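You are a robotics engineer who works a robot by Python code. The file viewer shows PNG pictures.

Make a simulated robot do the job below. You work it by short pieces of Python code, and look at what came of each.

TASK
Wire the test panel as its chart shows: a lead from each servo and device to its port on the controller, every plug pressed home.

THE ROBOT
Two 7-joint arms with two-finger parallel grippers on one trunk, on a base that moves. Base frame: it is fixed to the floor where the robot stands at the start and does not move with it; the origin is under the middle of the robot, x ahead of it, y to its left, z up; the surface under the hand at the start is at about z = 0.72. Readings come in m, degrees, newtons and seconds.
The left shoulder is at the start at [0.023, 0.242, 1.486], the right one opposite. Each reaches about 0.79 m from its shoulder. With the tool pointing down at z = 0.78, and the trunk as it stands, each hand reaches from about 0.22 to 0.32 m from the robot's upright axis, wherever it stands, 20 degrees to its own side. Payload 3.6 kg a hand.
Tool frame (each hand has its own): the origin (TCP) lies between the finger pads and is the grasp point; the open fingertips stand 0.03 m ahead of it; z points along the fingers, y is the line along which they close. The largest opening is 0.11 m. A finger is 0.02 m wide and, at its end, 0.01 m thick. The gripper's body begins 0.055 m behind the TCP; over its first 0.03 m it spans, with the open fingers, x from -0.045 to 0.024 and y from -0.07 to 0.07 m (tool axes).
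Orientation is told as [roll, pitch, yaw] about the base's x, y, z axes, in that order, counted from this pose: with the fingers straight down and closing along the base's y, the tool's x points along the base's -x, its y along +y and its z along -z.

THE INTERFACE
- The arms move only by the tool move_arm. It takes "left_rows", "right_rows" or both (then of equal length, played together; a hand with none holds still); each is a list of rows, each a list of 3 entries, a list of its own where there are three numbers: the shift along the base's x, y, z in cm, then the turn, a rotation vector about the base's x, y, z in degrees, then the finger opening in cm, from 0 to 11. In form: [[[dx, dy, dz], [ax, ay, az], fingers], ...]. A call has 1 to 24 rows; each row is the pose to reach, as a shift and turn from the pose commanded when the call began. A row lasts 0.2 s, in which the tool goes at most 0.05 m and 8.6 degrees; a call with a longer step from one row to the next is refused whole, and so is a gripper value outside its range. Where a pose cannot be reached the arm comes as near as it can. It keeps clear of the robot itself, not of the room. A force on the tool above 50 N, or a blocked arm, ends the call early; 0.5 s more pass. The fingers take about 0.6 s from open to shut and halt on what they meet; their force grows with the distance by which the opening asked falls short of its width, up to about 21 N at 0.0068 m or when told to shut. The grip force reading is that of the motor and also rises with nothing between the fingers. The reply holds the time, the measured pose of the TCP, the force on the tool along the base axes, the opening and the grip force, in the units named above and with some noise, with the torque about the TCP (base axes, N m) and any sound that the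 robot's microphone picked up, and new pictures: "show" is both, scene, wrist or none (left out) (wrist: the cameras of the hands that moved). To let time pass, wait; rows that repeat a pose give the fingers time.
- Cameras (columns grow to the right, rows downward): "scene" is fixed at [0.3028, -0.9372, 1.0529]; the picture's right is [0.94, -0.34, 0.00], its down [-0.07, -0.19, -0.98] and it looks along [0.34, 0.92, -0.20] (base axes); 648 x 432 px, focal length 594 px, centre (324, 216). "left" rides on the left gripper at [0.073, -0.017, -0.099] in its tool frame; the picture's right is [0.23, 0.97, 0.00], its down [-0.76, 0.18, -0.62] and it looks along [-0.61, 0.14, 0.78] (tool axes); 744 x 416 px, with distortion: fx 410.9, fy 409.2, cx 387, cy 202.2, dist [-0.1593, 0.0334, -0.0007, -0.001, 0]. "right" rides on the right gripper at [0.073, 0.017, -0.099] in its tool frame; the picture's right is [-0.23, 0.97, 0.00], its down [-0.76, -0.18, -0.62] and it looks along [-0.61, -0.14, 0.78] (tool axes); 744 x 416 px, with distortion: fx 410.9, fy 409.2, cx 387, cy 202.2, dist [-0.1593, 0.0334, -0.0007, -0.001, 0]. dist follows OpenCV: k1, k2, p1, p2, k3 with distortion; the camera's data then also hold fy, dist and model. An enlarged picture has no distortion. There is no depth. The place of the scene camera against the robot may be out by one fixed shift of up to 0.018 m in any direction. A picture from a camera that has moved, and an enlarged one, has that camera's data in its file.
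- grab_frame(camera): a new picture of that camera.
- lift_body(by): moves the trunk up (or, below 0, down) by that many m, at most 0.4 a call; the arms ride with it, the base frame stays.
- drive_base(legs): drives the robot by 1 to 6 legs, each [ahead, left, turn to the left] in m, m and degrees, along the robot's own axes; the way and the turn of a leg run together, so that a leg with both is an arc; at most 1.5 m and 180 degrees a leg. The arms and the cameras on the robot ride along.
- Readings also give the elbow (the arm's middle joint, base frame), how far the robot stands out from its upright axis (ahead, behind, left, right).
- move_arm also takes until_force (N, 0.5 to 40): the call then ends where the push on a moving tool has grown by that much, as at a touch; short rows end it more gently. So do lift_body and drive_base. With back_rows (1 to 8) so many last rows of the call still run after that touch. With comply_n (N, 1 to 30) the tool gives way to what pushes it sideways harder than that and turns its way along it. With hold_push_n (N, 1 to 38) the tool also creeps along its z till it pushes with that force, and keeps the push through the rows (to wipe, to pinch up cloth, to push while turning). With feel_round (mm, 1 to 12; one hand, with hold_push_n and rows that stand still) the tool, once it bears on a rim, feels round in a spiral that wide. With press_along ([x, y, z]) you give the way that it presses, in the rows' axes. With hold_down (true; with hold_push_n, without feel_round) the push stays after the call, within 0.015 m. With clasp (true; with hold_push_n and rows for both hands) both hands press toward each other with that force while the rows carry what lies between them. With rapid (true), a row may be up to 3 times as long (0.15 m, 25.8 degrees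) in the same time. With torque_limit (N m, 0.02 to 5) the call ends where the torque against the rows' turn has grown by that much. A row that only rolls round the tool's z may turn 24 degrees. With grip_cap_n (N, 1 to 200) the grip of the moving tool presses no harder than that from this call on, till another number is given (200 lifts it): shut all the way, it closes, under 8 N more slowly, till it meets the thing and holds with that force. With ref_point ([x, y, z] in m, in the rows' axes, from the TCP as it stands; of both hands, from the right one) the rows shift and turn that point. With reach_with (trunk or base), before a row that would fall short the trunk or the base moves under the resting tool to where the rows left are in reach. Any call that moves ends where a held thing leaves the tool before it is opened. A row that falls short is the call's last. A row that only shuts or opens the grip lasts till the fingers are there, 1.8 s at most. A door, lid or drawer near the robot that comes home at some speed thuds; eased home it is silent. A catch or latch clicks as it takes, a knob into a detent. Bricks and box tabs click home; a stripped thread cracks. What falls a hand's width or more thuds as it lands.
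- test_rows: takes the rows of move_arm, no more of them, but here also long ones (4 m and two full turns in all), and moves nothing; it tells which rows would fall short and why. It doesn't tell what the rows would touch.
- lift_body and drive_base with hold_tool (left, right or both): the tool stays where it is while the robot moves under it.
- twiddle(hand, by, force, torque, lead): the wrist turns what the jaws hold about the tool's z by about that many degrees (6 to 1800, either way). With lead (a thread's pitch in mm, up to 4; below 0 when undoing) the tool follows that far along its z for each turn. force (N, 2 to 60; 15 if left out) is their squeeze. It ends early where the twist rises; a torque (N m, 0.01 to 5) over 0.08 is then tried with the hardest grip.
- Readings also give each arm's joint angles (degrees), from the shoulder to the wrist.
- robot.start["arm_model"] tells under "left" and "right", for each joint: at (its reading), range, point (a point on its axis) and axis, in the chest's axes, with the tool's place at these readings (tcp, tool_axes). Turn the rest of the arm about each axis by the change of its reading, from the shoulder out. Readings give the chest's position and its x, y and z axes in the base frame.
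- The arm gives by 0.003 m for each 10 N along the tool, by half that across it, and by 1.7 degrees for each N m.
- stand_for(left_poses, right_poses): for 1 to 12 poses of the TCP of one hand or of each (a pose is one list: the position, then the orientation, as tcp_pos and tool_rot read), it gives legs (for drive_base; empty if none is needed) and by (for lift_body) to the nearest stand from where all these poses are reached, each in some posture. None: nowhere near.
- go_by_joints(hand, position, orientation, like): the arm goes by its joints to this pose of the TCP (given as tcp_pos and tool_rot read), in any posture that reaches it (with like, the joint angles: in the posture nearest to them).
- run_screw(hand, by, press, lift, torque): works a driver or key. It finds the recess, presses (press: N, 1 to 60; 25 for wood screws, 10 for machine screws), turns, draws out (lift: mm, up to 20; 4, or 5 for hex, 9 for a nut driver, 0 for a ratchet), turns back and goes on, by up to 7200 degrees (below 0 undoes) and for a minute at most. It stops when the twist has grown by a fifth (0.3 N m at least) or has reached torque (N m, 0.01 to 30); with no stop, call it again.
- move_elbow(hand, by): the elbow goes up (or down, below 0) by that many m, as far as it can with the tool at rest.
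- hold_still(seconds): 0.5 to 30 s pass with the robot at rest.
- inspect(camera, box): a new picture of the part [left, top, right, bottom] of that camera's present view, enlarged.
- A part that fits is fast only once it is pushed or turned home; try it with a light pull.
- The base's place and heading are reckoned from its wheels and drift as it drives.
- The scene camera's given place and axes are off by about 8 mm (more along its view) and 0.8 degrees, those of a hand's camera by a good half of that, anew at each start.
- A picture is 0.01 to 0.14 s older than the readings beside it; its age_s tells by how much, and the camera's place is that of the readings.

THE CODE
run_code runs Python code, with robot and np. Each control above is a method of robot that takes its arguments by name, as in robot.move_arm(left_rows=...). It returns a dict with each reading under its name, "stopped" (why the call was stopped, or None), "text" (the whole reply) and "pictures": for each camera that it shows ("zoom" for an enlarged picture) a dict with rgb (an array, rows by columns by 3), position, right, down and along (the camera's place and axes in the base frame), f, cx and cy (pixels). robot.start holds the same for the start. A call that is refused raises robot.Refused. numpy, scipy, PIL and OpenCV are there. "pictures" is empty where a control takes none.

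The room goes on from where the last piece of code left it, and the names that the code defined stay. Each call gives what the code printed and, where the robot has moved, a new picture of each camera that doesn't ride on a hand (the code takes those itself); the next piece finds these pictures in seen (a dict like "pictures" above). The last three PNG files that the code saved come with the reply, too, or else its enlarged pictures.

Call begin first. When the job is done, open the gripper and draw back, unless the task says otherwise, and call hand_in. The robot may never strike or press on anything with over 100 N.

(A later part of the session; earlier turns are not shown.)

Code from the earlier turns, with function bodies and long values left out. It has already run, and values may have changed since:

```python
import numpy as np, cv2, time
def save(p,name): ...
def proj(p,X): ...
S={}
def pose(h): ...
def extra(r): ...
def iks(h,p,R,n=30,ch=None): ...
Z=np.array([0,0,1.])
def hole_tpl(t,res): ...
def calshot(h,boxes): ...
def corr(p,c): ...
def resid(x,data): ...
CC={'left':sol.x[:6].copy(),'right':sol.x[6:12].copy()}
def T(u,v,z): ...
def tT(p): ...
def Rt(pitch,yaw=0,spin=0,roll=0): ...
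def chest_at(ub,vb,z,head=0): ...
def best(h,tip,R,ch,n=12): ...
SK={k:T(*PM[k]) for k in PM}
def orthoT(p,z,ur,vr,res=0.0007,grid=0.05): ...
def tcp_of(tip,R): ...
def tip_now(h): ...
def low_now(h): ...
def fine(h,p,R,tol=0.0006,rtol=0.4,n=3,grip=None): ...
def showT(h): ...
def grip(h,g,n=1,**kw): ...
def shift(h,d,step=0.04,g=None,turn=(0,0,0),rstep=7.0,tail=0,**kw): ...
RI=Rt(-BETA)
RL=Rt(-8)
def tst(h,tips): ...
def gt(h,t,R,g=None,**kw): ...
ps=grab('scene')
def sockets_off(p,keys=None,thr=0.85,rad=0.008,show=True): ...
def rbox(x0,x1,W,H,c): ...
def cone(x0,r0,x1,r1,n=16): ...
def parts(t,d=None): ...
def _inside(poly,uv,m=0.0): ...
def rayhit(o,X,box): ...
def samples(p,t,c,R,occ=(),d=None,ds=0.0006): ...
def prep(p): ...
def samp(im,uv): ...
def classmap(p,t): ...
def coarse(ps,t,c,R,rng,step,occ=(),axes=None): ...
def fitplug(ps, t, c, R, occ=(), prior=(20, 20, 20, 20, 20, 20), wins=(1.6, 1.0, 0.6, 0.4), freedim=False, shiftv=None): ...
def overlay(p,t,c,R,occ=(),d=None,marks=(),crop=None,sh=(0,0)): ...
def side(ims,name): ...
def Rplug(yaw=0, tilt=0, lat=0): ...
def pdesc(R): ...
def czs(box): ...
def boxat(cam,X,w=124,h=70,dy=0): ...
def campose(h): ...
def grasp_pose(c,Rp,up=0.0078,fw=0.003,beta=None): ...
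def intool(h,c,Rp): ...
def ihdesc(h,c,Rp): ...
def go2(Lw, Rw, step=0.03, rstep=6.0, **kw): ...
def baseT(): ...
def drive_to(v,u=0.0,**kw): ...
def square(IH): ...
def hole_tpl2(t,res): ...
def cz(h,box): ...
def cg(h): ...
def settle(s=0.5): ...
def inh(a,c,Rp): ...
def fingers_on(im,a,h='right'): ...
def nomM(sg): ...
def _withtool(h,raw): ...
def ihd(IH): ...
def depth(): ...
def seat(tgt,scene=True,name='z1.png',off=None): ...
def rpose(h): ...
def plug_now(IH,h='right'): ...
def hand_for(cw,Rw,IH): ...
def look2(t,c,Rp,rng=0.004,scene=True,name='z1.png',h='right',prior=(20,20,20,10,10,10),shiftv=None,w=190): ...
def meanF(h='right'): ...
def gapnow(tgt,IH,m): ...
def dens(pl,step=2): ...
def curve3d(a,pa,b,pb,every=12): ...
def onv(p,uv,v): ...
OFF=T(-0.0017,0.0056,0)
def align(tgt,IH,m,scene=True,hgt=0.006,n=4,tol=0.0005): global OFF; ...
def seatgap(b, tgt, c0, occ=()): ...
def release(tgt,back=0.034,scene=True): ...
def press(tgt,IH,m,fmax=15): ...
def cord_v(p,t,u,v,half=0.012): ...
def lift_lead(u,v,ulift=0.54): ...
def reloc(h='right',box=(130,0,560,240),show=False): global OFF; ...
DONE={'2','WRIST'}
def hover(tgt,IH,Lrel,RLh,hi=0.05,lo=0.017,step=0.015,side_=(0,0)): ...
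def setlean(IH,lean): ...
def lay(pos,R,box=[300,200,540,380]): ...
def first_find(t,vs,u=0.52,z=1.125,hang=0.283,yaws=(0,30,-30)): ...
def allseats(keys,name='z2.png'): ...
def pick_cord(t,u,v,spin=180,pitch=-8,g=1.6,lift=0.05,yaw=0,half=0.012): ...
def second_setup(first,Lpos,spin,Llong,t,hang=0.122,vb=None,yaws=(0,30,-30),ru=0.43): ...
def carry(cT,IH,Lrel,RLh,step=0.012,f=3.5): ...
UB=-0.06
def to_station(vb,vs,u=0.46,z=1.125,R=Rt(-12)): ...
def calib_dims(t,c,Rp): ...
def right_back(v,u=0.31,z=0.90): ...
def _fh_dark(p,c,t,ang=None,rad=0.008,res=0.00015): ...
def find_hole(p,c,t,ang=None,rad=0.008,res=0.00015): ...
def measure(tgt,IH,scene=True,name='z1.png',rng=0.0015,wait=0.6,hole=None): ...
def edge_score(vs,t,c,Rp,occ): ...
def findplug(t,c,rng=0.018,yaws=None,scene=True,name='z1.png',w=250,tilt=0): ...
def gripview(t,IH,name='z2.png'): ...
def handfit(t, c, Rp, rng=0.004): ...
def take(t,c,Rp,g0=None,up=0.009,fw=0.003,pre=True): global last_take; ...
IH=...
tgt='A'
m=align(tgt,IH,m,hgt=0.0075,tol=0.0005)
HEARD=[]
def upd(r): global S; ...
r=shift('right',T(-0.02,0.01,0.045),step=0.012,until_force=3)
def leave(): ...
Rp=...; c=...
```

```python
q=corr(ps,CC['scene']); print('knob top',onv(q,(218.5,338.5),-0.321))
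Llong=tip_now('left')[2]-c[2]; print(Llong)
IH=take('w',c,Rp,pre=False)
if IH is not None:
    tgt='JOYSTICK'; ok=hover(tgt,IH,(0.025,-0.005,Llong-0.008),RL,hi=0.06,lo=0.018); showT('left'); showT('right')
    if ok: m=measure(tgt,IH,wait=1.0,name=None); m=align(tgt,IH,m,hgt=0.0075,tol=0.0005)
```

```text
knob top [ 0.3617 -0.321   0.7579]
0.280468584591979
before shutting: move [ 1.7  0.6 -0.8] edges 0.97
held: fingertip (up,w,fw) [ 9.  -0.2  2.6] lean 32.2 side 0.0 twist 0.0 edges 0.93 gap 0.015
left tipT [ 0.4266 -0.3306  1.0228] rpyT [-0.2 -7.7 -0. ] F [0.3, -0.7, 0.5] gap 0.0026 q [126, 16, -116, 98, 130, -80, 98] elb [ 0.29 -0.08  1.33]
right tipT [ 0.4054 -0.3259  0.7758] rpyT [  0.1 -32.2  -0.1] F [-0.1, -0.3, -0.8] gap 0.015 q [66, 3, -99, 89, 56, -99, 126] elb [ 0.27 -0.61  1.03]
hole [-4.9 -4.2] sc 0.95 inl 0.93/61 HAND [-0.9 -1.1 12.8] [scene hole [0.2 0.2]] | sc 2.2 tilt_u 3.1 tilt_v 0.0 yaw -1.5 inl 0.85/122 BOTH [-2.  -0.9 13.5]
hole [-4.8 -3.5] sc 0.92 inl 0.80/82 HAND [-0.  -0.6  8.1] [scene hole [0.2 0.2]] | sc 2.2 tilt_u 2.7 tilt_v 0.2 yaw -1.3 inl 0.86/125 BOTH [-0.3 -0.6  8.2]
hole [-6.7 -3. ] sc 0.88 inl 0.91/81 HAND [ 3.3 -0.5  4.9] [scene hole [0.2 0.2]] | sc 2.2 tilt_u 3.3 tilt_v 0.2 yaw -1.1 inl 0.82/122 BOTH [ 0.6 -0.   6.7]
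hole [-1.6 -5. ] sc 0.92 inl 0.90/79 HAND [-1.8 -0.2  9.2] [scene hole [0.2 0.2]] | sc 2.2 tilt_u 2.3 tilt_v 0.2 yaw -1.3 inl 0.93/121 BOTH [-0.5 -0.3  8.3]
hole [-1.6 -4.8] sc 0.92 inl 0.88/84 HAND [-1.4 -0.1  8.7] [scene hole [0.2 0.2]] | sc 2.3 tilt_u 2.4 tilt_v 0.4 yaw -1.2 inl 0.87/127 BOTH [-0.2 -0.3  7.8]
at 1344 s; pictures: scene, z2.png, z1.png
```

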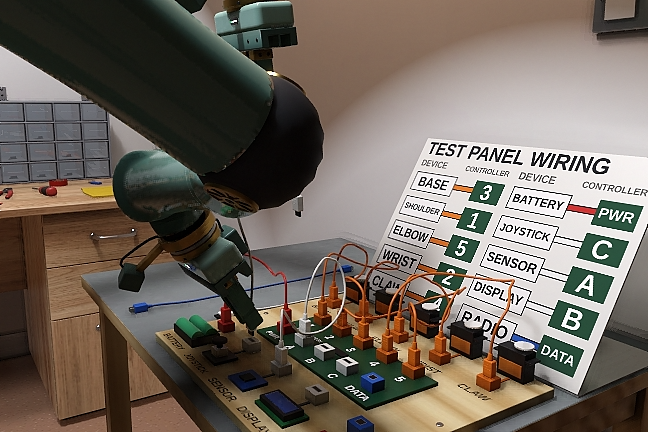

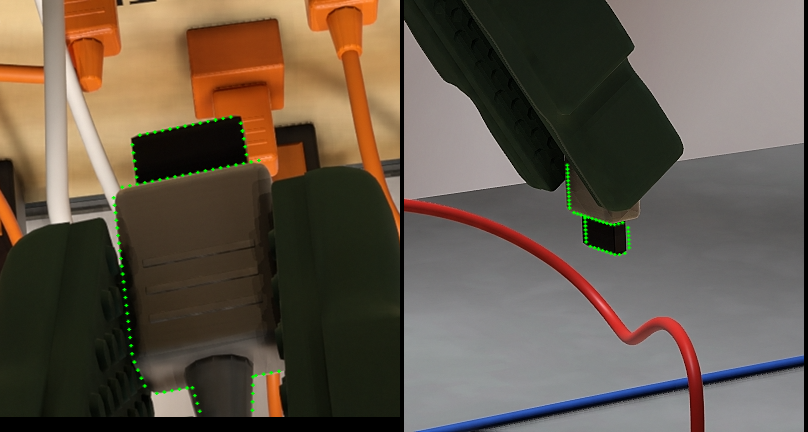

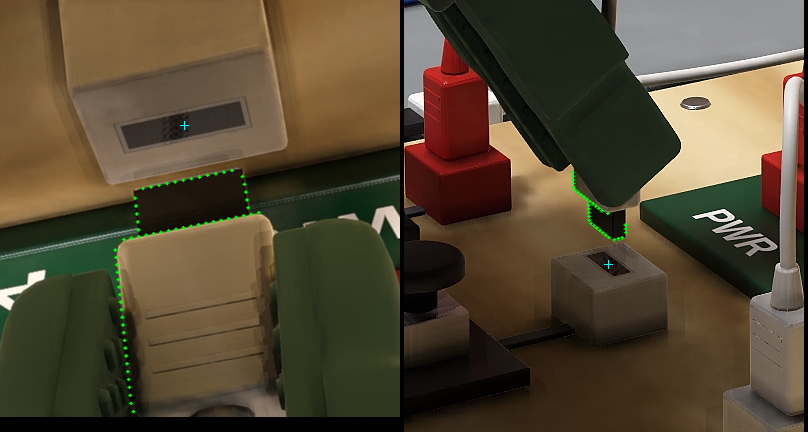

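```python
r=shift('right',[0,0,-(m['e2'][2]+0.004)],step=0.001,until_force=10)
ims=[]; n0=len(HEARD)
for i in range(16):
    r=shift('right',[0,0,-0.0008],tail=2); F=tT(r['right_mean force'])
    b=czs(boxat('scene',SK[tgt]+OFF+0.004*Z,108,72)); u=proj(b,SK[tgt]+OFF).astype(int)
    im=b['rgb'][u[1]-60:u[1]+40,u[0]-50:u[0]+50].copy(); im=cv2.resize((255*(im/255.)**0.6).astype(np.uint8),None,fx=1.6,fy=1.6,interpolation=cv2.INTER_CUBIC)
    cv2.putText(im,'%d %.1fN%s'%(i,F[2],' SNAP' if 'heard' in r else ''),(2,152),0,0.5,(255,255,0),1,cv2.LINE_AA); ims.append(im)
    print(i,np.round(F,1),end='; ')
    if F[2]>14: break
ims+= [np.zeros_like(ims[0])]*((-len(ims))%6)
save(np.vstack([np.hstack(ims[i:i+6]) for i in range(0,len(ims),6)]),'z1.png'); print(HEARD[n0:])
```

```text
0 [-0.5 -0.4  5.8]; 1 [-1.3 -0.6  6.3]; 2 [-0.9 -0.3  4.9]; <<heard snap>> 3 [-0.9 -0.4  5. ]; 4 [-0.6 -0.8  4.8]; 5 [-0.8 -0.   5.3]; 6 [-0.7 -0.3  5.4]; 7 [1.1 1.1 6.7]; 8 [1.  0.9 8.8]; 9 [-1.6 -1.4 11.7]; 10 [-1.3 -1.2 11.7]; 11 [-0.9 -1.3 15.2]; [(1349.0, 'snap')]
at 1355 s; pictures: scene, z1.png
```

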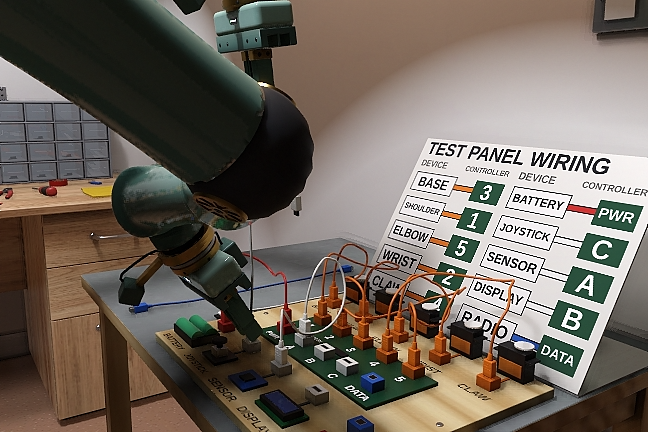

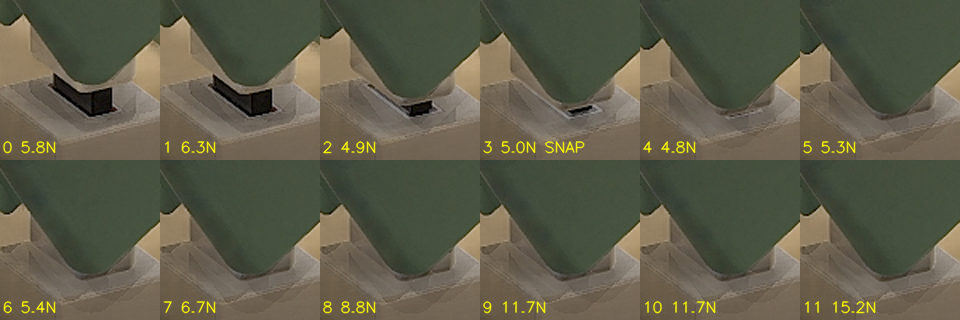

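```python
vs=release(tgt); DONE.add(tgt)
c,Rp,inf=second_setup('JOYSTICK',(0.468,-0.41,0.988),-168,Llong,'w',ru=0.36,yaws=(10,))
```

```text
seat (score, gap mm) [ 0.88 -0.3 ]
left tipT [ 0.4683 -0.4098  0.9892] rpyT [   1.7    7.8 -168.1] F [0.2, -0.8, 0.3] gap 0.0026 q [98, 4, -87, 76, 117, -110, -61] elb [ 0.32 -0.15  1.19]
plug [ 0.4332 -0.4184  0.8674] tilt_u -1.2 tilt_v -1.7 yaw 5.3 edges [0.89 0.99] inl 0.93 n 289 scene moved [-0.6 -0.2 -1.3]
at 1381 s; pictures: scene, z1.png, z2.png
```

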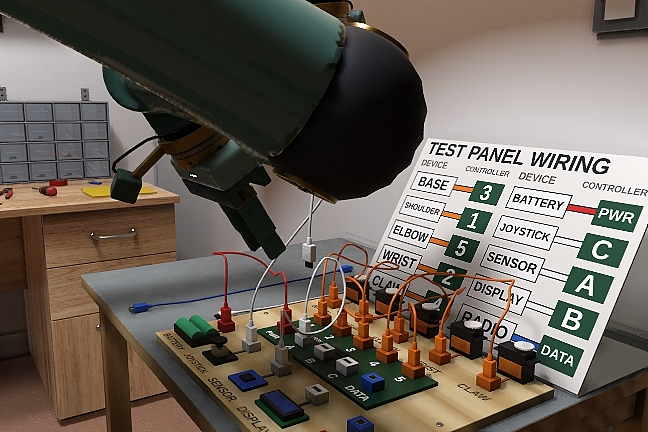

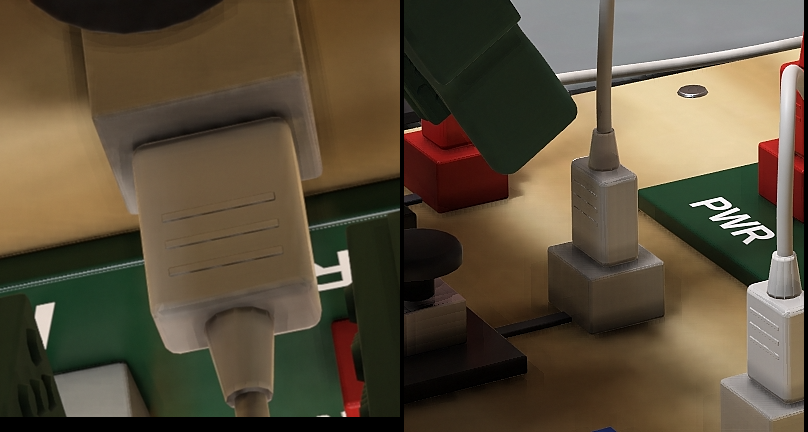

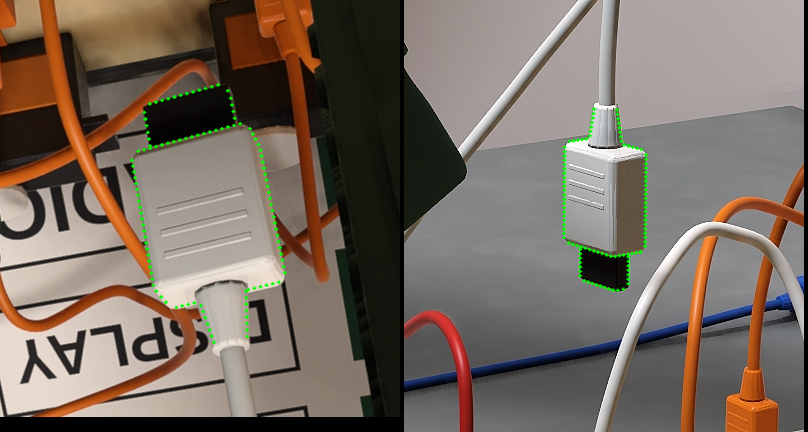

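```python
Lshort=tip_now('left')[2]-c[2]; print(Lshort)
IH=take('w',c,Rp,pre=False,g0=3.0)
if IH is not None:
    tgt='C'; RL2=Rt(-8,0,-115)
    ok=hover(tgt,IH,(0.042,0.03,Lshort-0.014),RL2,hi=0.08,lo=0.018); showT('left'); showT('right')
    m=measure(tgt,IH,wait=1.0); save(cg('right'),'r.png')
```

```text
0.12175544941768157
before shutting: move [-2.8 -0.5  1.6] edges 0.99
held: fingertip (up,w,fw) [ 8.  -0.2  3.7] lean 31.9 side 0.0 twist 0.0 edges 0.95 gap 0.0151
left tipT [ 0.5084 -0.4219  0.8621] rpyT [   7.2    3.3 -114.9] F [0.3, 0.4, 0.4] gap 0.0026 q [88, -5, -96, 54, 104, -90, -27] elb [ 0.31 -0.19  1.13]
right tipT [ 0.4739 -0.4509  0.7789] rpyT [  0.  -32.1  -0.1] F [-0.4, -0.1, -1.0] gap 0.0151 q [61, 23, -85, 94, 50, -89, 104] elb [ 0.24 -0.71  1.01]
hole [-6.4 -5.4] sc 0.92 inl 0.86/78 HAND [ 5.2  0.8 12.9] [scene hole [-0.1 -0.2]] | sc 2.6 tilt_u 2.7 tilt_v 0.1 yaw -1.0 inl 0.83/138 BOTH [ 5.9  0.7 12.4]
at 1394 s; pictures: scene, z2.png, z1.png, r.png
```

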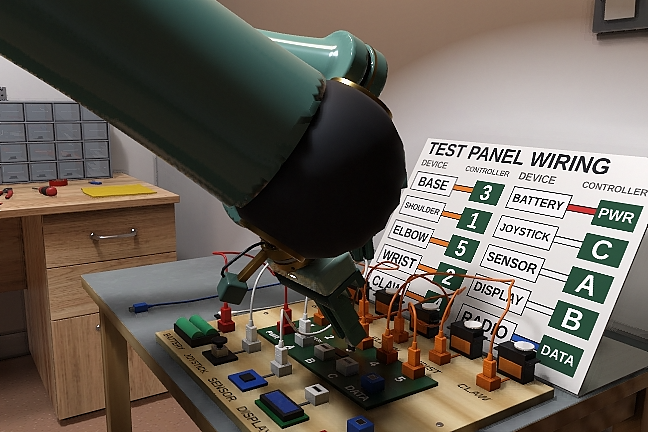

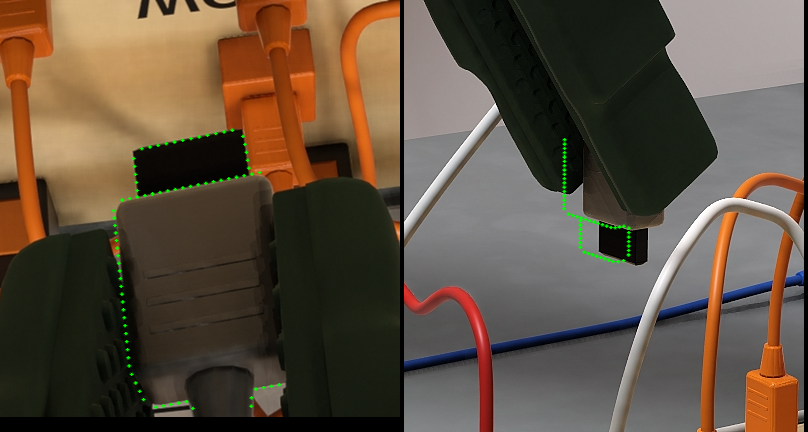

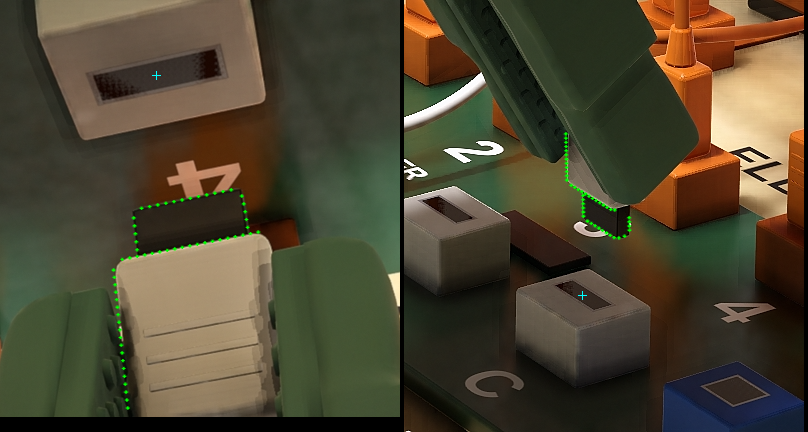

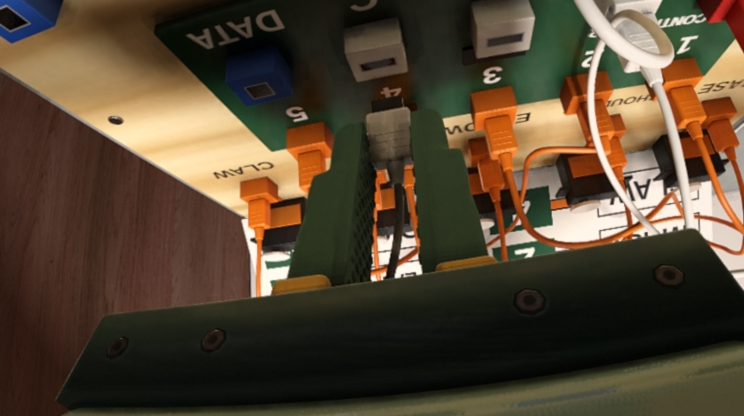

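```python
m=align(tgt,IH,m,hgt=0.0075,tol=0.0005)
if m['ok']:
    n0=len(HEARD); res=press(tgt,IH,m)
    if res and len(HEARD)>n0:
        vs=release(tgt); DONE.add(tgt); cv2.imwrite('z2.png',cv2.imread('z1.png'))
        r=shift('right',T(-0.03,-0.004,0.045),step=0.008,until_force=3); print(r['stopped'])
        gt('right',(0.37,-0.46,0.92),Rt(-20,10),9.0); r=upd(robot.move_elbow(hand='right',by=0.08)); extra(r)
        save(cg('right'),'r.png'); save(czs([200,190,430,380]),'z1.png')
```

```text
hole [-6.7 -5.1] sc 0.87 inl 0.87/82 HAND [-1.3  0.4  7.2] [scene hole [ 0.  -0.2]] | sc 2.6 tilt_u -1.0 tilt_v 0.6 yaw -0.2 inl 0.76/141 BOTH [-1.   0.4  7.2]
hole [-6.6 -4.5] sc 0.85 inl 0.93/80 HAND [-0.6 -0.2  6.8] [scene hole [ 0.  -0.2]] | sc 2.5 tilt_u -4.0 tilt_v 0.1 yaw -0.6 inl 0.84/127 BOTH [ 0.3 -0.3  6.2]
push: gap 4.5 F [-1.3 -0.6  5.5] ; <<heard snap>> gap -1.1 F [-1.6 -0.6  8.9]; gap -0.8 F [-1.4 -0.6 10.8]; gap -0.9 F [-3.7 -0.7 13.2]; 
seat (score, gap mm) [ 0.96 -0.2 ]
None
at 1411 s; pictures: scene, z2.png, r.png, z1.png
```

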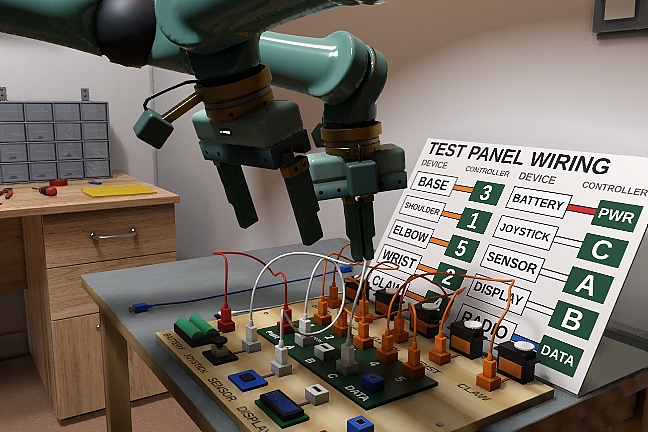

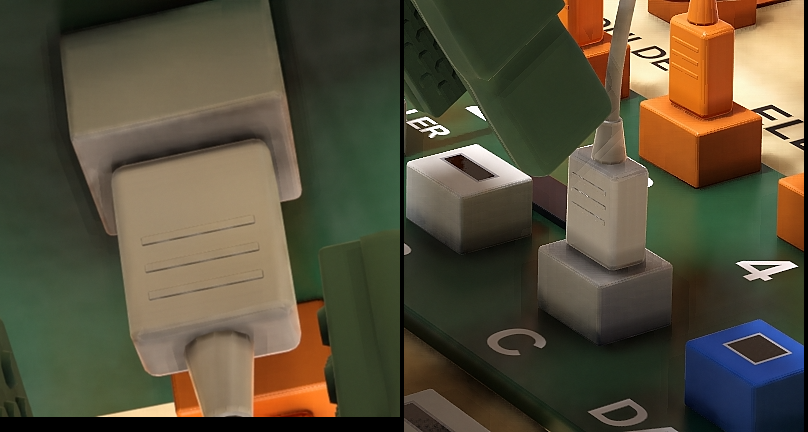

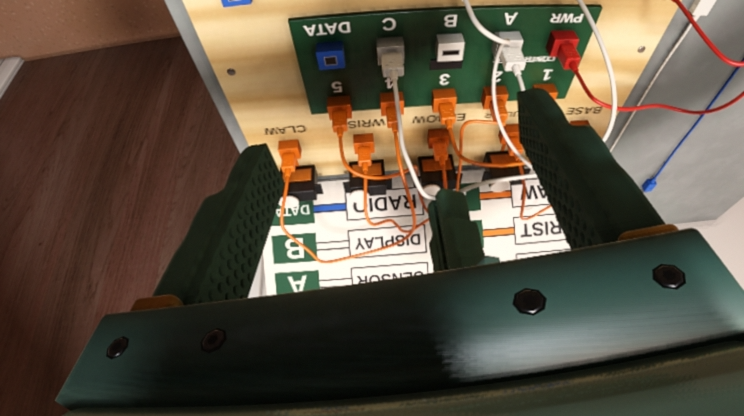

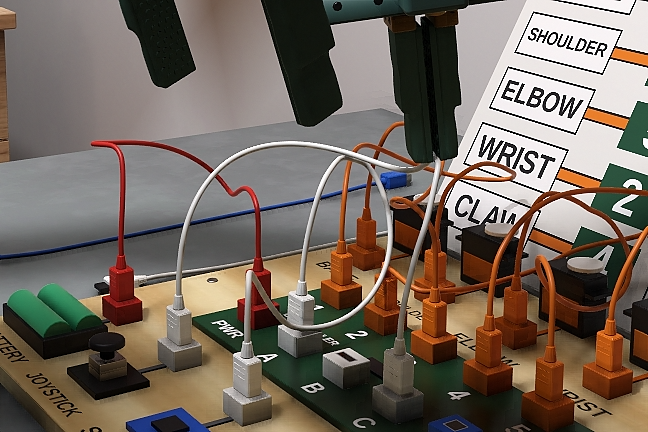

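```python
lay((0.532,-0.418,0.85),Rt(-10,0,-120),box=[200,190,430,380])
```

```text
left tipT [ 0.525  -0.4226  0.851 ] rpyT [   8.7    4.9 -119.4] F [0.2, 0.0, 0.0] gap 0.0026 q [86, -7, -96, 48, 101, -87, -36] elb [ 0.31 -0.2   1.13]
at 1417 s; pictures: scene, r.png, z1.png
```

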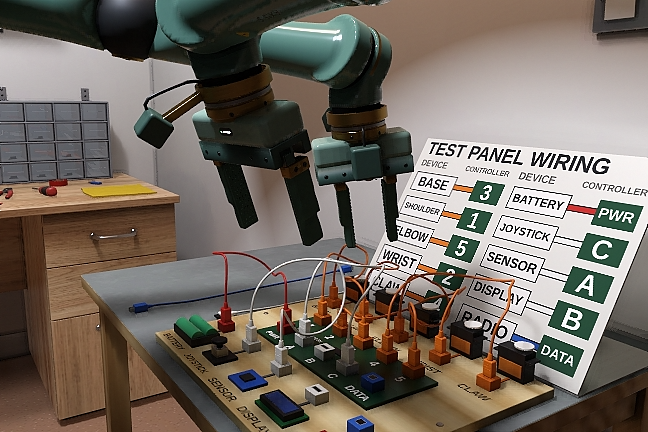

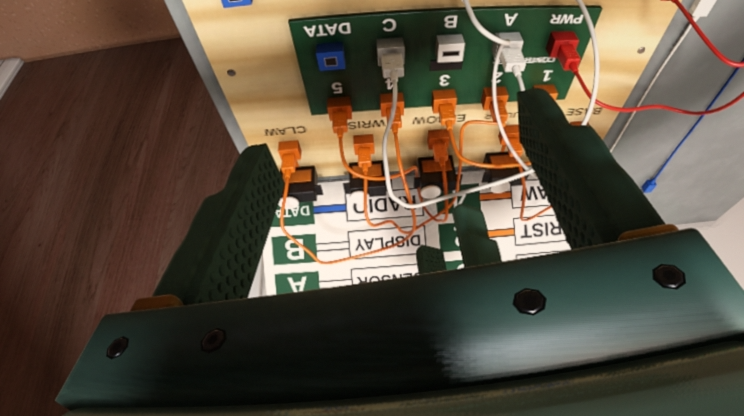

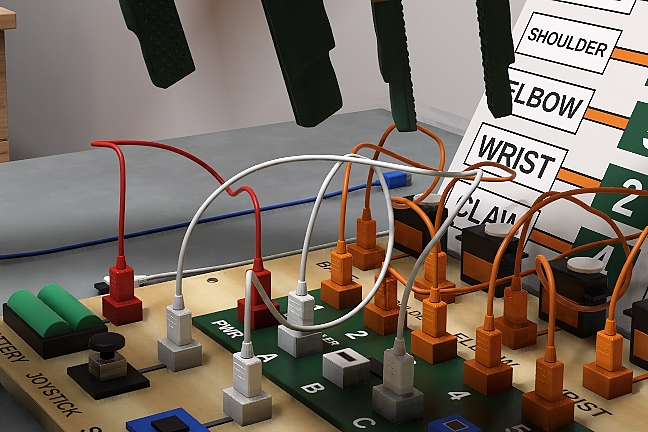

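```python
if leave():
    drive_to(-0.38,0.0)
    gt('left',(0.57,-0.175,0.92),Rt(-8,0,180),1.6); settle()
    a=cg('left'); save(a,'l.png'); b=czs([190,230,340,330]); save(b,'z1.png')
```

```text
base [-0.0037 -0.3801 12.1   ]
at 1427 s; pictures: scene, l.png, z1.png
```

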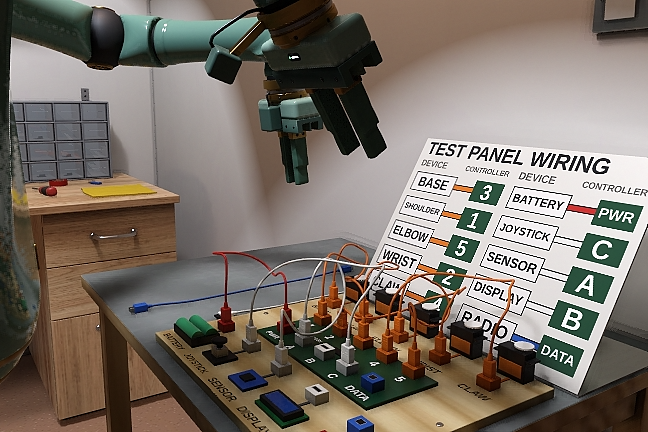

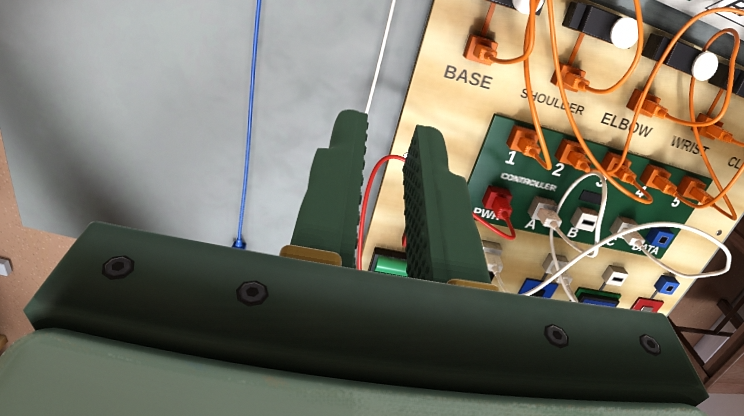

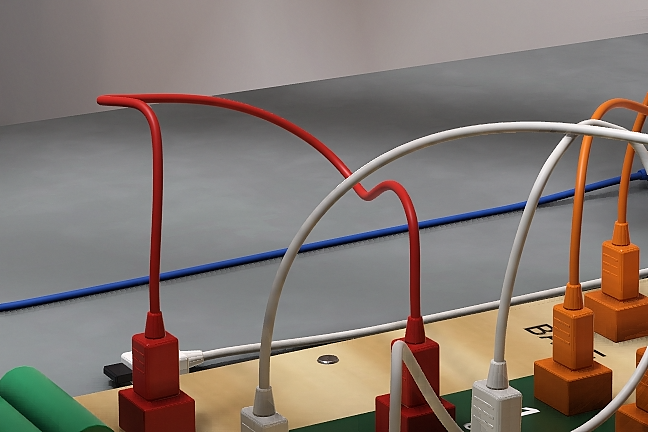

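```python
if pick_cord('w',0.572,-0.174,lift=0.02,half=0.01):
    R=pose('left')[1]; r=gt('left',(0.575,-0.118,0.755),R,step=0.008,until_force=2.5); print(r['stopped'])
    r=gt('left',(0.585,-0.112,0.88),R,step=0.012,until_force=2.5); print(r['stopped']); save(czs([150,200,400,370]),'z1.png')
    gt('left',(0.58,-0.11,1.0),R,step=0.02); gt('left',(0.54,-0.11,1.125),R,step=0.02)
    drive_to(baseT()[1],UB); gt('left',(0.44,-0.11,1.155),Rt(-12,0,180),step=0.02)
    gt('left',(0.44,-0.13,1.155),Rt(-12,0,270),step=0.02,rstep=6); gt('left',(0.44,-0.15,1.155),Rt(-14,0,0),step=0.02,rstep=6); showT('left')
```

```text
cord at -0.1768 contrast 63 width 1.8 mm; fingertip [ 0.5718 -0.1743  0.7576]
gap 0.0023 low 0.7202
gap 0.0023
None
None
base [-0.0578 -0.3777 12.6   ]
left tipT [ 0.441  -0.1485  1.1561] rpyT [  0.  -14.2  -0.2] F [0.0, 1.2, -0.4] gap 0.0022 q [146, 45, -120, 105, 140, -96, 82] elb [0.19 0.06 1.36]
at 1458 s; pictures: scene, z1.png
```

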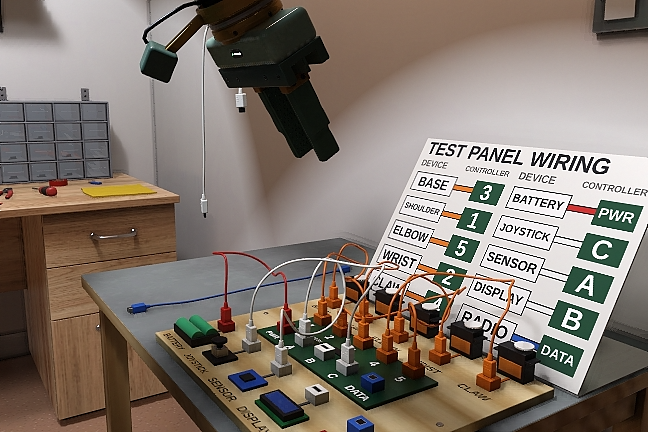

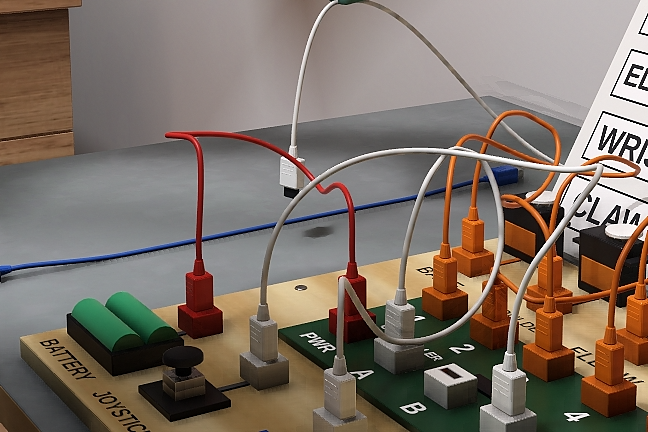

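```python
gt('right',(0.36,-0.52,0.98),RI,3.2)
gt('left',(0.44,-0.36,1.155),Rt(-14),step=0.015); drive_to(-0.45,UB); gt('left',(0.445,-0.435,1.155),Rt(-14)); showT('left')
c,Rp,inf=first_find('w',-0.435,u=0.45,z=1.155,hang=0.272,yaws=(0,))
```

```text
base [-0.0627 -0.4539 12.1   ]
left tipT [ 0.4468 -0.4344  1.155 ] rpyT [  0.1 -14.    0.1] F [-1.1, -0.9, 0.4] gap 0.0022 q [140, 11, -113, 87, 146, -91, 95] elb [ 0.25 -0.18  1.39]
OFF [-6.8 -4.9  0. ] 2 spread [1.1 0.2]
plug [ 0.4269 -0.4341  0.8806] tilt_u 1.9 tilt_v -0.8 yaw -15.5 edges [0.93 0.99] inl 0.84 n 283 scene moved [-0.1 -0.  -0.2]
at 1474 s; pictures: scene, z2.png
```

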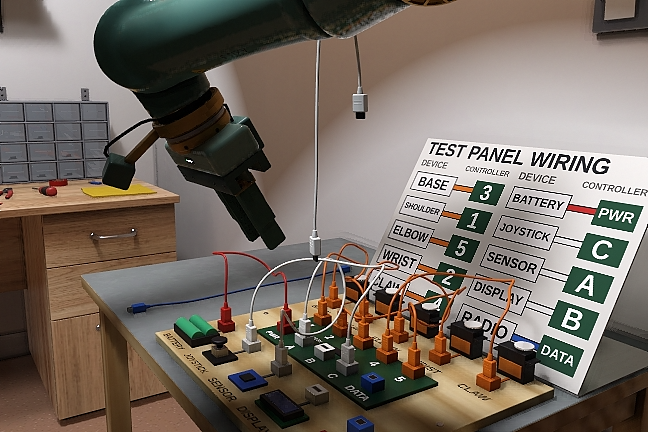

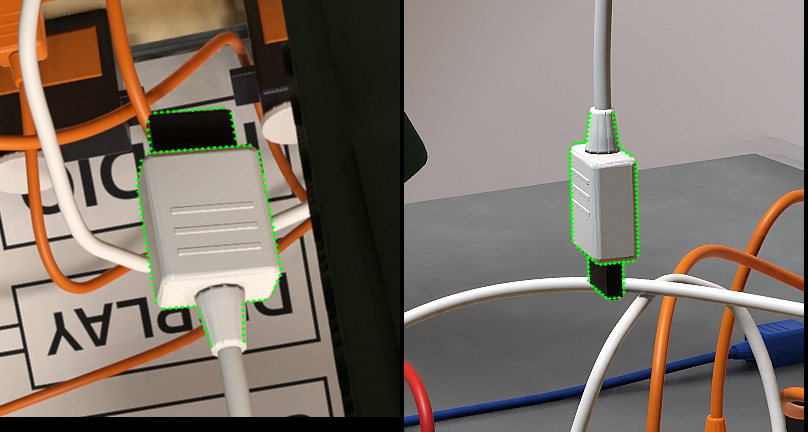

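```python
Llong=tip_now('left')[2]-c[2]; print(Llong)
IH=take('w',c,Rp,pre=True,g0=3.0)
if IH is not None:
    tgt='B'; ok=hover(tgt,IH,(0.022,0.0,Llong-0.008),RL,hi=0.11,lo=0.018); showT('left'); showT('right')
    m=measure(tgt,IH,wait=1.0); save(cg('right'),'r.png')
```

```text
0.27446655835964784
before shutting: move [ 1.   0.  -0.9] edges 1.00
held: fingertip (up,w,fw) [ 8.5 -0.1  3.3] lean 32.0 side 0.0 twist 0.0 edges 0.90 gap 0.0152
left tipT [ 0.4814 -0.4026  1.0205] rpyT [ 0.3 -7.9 -0.2] F [0.7, 0.1, -0.5] gap 0.0022 q [123, 14, -117, 86, 133, -83, 89] elb [ 0.3  -0.17  1.31]
right tipT [ 0.4657 -0.4005  0.7793] rpyT [ -0.1 -31.9  -0.1] F [0.5, 0.0, 0.7] gap 0.0152 q [77, -1, -106, 77, 62, -84, 120] elb [ 0.29 -0.67  1.07]
hole [-7.6 -6.1] sc 0.87 inl 0.88/68 HAND [ 1.   2.2 10.5] [scene hole [-0.1 -0.3]] | sc 2.2 tilt_u 1.8 tilt_v -0.9 yaw -0.2 inl 0.85/99 BOTH [-1.4  2.4 12.1]
at 1488 s; pictures: scene, z2.png, z1.png, r.png
```

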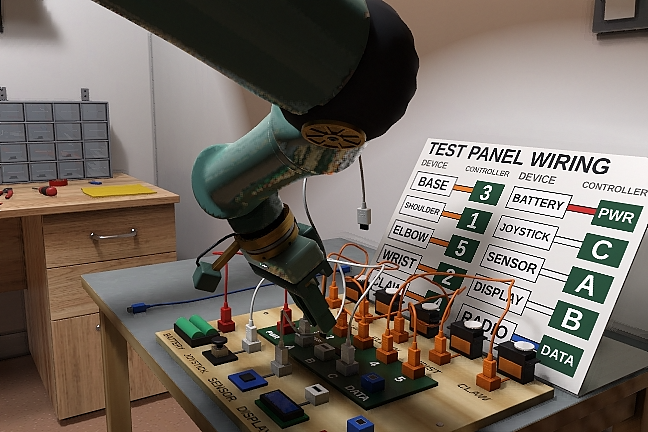

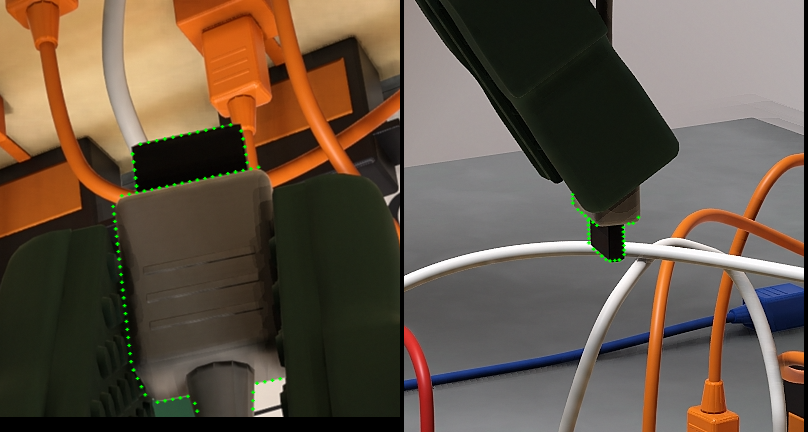

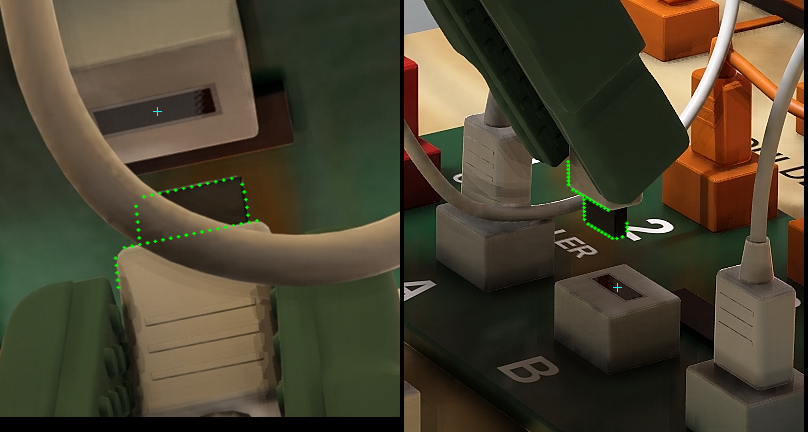

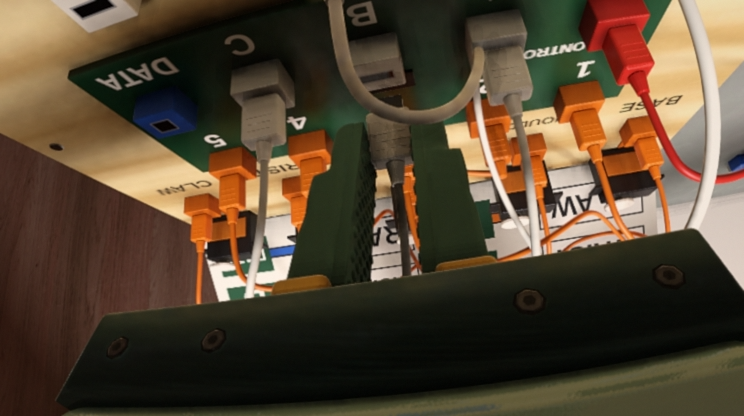

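```python
m=align(tgt,IH,m,hgt=0.0075,tol=0.0005)
```

```text
hole [-5.9 -4. ] sc 0.78 inl 0.90/62 HAND [-0.8 -0.8  7. ] [scene hole [ 0.  -0.3]] | sc 2.3 tilt_u 0.4 tilt_v -0.1 yaw -0.2 inl 0.77/116 BOTH [-0.  -0.8  7. ]
hole [-5.3 -4.4] sc 0.80 inl 0.90/63 HAND [-1.3  1.6  7.3] [scene hole [ 0.  -0.3]] | sc 2.7 tilt_u -3.6 tilt_v 0.2 yaw -0.1 inl 0.82/114 BOTH [-0.   1.1  6.4]
hole [-6.8 -5.3] sc 0.76 inl 0.78/69 HAND [ 1.2 -1.5  7.7] [scene hole [-0.1 -0.3]] | sc 2.2 tilt_u 1.9 tilt_v -0.1 yaw -0.3 inl 0.69/121 BOTH [-0.6 -1.2  9.2]
hole [-6.7 -5.9] sc 0.80 inl 0.80/70 HAND [-0.4  0.3  6.7] [scene hole [ 0.  -0.3]] | sc 2.2 tilt_u -7.3 tilt_v -0.1 yaw -0.2 inl 0.79/107 BOTH [0.  0.3 6.4]
at 1492 s; pictures: scene, z1.png
```

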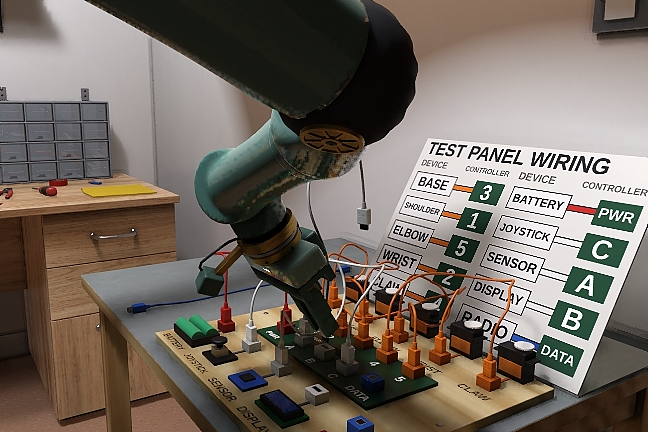

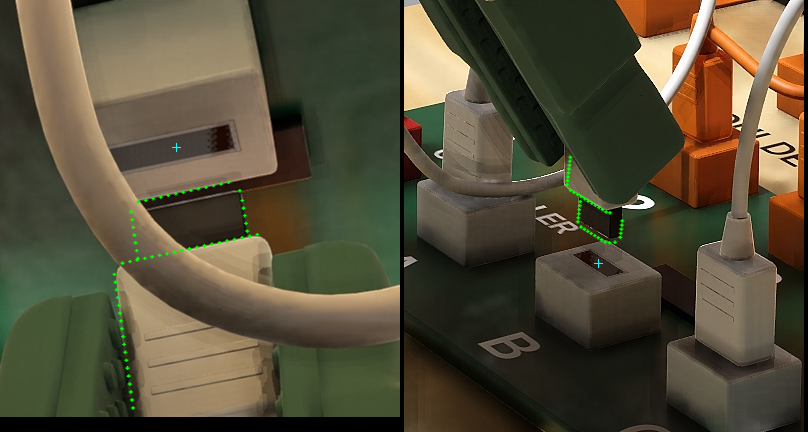

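```python
import inspect as _ins
print(tgt, DONE)
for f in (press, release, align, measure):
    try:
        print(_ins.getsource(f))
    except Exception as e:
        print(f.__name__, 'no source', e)
m=measure(tgt,IH)
print({k:(v if not hasattr(v,'shape') or v.size<10 else v.shape) for k,v in m.items()})
```

```text
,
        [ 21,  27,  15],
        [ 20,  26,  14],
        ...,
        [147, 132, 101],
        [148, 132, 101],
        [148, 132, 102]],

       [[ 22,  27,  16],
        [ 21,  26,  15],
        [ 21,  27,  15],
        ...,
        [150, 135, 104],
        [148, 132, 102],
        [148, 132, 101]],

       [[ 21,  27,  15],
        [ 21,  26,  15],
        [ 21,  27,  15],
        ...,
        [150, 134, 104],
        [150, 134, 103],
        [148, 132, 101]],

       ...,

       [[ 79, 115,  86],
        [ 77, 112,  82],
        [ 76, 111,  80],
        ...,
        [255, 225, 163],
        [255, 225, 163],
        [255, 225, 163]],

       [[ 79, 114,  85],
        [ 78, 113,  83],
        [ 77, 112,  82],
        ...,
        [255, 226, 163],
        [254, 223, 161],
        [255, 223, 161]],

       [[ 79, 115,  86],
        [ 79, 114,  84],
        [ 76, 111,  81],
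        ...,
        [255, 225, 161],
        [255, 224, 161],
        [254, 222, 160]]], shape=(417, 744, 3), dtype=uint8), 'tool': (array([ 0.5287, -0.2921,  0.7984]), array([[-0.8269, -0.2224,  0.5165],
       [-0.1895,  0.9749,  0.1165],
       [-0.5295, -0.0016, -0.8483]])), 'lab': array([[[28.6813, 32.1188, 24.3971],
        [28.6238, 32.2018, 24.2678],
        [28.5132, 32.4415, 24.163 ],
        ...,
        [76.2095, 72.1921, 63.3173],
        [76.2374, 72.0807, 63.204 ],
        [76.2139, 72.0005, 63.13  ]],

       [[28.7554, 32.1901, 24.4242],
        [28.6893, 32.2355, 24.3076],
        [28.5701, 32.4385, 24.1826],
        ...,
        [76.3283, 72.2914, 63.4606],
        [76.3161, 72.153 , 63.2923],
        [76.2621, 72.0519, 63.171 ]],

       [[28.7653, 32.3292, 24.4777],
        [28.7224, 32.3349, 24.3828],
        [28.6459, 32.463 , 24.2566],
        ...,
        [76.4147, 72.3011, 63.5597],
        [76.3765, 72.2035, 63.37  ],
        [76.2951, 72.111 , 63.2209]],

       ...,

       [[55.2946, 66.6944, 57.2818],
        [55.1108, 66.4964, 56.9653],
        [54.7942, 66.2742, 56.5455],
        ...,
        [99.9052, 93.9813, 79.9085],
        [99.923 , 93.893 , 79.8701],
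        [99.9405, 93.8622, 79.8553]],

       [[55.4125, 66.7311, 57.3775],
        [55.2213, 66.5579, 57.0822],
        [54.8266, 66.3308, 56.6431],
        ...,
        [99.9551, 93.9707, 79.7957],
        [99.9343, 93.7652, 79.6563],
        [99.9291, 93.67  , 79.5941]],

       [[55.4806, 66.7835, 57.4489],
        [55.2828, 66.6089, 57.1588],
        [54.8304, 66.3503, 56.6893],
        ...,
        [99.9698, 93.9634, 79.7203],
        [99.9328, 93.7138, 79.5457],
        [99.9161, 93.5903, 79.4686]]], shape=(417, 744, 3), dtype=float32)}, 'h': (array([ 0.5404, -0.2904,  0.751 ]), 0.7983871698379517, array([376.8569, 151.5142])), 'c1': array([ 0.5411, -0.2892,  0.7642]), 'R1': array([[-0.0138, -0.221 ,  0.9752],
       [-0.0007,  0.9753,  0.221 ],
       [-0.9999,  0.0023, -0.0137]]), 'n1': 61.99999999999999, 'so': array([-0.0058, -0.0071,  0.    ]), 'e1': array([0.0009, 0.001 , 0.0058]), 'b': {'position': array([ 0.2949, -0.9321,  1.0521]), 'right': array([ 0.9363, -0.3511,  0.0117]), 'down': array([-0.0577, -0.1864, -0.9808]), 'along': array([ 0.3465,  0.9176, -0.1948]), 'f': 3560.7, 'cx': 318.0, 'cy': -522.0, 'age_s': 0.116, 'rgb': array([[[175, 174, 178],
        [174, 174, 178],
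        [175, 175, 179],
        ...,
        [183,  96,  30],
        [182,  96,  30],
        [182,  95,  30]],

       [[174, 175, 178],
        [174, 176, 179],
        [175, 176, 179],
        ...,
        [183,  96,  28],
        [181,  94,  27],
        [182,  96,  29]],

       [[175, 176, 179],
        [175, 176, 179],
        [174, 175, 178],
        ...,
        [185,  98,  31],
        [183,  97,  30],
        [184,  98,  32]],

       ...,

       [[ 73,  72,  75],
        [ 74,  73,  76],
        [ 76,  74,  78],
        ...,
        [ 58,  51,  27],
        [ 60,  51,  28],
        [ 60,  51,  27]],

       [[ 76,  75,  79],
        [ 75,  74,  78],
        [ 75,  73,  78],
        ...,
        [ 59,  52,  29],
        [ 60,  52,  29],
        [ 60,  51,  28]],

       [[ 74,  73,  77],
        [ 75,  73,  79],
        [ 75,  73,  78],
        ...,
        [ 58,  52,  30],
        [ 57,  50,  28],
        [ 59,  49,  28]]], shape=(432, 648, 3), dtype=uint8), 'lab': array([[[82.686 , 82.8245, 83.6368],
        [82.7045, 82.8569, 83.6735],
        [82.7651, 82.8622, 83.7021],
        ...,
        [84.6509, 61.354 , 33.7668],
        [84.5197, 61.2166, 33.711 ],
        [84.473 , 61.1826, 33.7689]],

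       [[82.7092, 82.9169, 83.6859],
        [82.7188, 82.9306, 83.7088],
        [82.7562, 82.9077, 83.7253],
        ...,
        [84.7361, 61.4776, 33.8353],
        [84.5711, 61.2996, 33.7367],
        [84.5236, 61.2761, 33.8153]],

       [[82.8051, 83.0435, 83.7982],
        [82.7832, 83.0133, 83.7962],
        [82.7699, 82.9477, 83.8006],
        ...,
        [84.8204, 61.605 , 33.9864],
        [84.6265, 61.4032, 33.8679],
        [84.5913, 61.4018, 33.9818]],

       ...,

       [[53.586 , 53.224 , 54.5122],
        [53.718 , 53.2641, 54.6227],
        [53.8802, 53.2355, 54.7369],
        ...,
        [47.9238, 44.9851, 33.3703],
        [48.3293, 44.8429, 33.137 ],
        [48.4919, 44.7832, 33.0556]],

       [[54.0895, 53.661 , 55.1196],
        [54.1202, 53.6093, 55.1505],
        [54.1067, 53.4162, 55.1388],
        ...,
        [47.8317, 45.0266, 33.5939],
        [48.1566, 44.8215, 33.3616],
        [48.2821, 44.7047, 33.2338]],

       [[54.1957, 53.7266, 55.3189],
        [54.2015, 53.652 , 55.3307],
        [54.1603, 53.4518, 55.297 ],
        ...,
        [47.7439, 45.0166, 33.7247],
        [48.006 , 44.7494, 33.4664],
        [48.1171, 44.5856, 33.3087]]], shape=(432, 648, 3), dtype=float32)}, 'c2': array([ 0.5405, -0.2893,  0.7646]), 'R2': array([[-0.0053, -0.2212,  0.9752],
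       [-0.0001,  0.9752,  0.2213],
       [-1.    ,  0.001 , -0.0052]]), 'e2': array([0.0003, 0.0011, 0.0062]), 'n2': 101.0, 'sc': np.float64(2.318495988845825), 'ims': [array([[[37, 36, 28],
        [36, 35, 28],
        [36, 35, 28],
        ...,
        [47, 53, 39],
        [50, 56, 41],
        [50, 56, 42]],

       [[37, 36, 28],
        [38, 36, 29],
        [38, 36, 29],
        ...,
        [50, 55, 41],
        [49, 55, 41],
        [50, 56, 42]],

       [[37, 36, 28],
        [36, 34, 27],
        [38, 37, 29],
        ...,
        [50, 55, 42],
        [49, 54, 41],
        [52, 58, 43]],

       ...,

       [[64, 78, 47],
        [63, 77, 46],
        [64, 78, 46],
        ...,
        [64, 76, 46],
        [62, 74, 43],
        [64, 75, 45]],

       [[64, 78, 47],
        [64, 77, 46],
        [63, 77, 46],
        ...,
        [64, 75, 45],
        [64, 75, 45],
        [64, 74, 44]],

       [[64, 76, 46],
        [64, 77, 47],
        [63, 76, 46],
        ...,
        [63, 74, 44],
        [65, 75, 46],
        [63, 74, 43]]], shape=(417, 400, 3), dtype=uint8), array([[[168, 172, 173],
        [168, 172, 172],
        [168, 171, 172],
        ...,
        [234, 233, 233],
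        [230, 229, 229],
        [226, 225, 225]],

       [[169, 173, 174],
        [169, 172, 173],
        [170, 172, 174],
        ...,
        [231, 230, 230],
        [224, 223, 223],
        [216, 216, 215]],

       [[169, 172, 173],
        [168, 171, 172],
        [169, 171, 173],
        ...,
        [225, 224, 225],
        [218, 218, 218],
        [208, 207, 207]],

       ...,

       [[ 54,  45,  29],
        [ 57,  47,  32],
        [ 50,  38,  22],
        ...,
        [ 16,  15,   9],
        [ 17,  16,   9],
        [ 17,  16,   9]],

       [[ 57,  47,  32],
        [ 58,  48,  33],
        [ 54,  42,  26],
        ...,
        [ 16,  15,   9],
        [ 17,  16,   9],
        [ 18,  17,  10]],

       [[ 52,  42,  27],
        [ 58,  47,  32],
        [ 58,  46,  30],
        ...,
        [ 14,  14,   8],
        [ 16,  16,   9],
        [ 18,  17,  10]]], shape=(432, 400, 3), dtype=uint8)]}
at 1493 s; pictures: scene, z1.png
```

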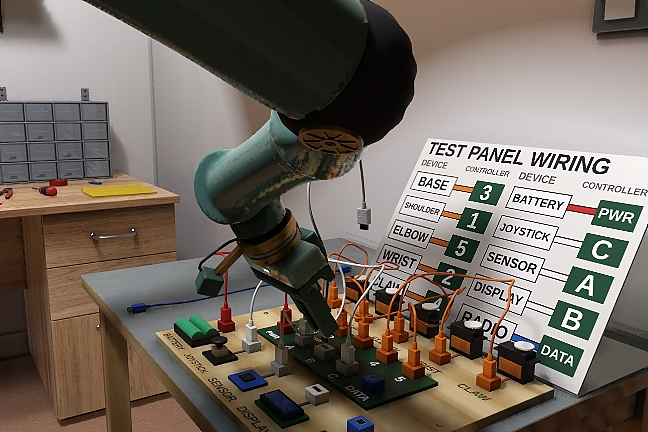

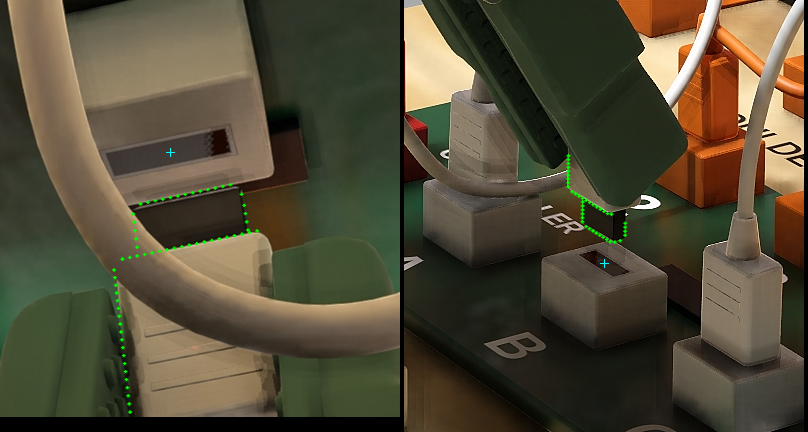

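```python
print(list(m.keys()))
m=align(tgt,IH,m,hgt=0.0075,tol=0.0005)
print(m.get('ok'))
```

```text
['a', 'h', 'c1', 'R1', 'n1', 'so', 'e1', 'b', 'c2', 'R2', 'e2', 'n2', 'sc', 'ims']
hole [-4.1 -4.9] sc 0.78 inl 0.85/66 HAND [-2.6 -1.3  8.2] [scene hole [ 0.  -0.3]] | sc 2.2 tilt_u -8.3 tilt_v 0.0 yaw -0.1 inl 0.79/105 BOTH [-1.5 -1.4  7.4]
hole [-5.8 -4.9] sc 0.84 inl 0.93/44 HAND [2.5 0.6 8.1] [scene hole [-0.1 -0.3]] | sc 2.4 tilt_u 2.5 tilt_v -0.3 yaw -0.1 inl 0.93/97 BOTH [1.6 0.7 8.7]
hole [-6.5 -4.9] sc 0.78 inl 0.87/62 HAND [-1.1 -1.4  7.2] [scene hole [ 0.  -0.3]] | sc 2.2 tilt_u -3.9 tilt_v -0.1 yaw 1.3 inl 0.70/114 BOTH [-1.  -1.4  7.3]
hole [-7.1 -5.2] sc 0.82 inl 0.95/58 HAND [2.3 1.6 6.3] [scene hole [-0.1 -0.3]] | sc 2.4 tilt_u 2.6 tilt_v -0.1 yaw -0.1 inl 0.83/123 BOTH [1.9 1.7 7.1]
False
at 1497 s; pictures: scene, z1.png
```

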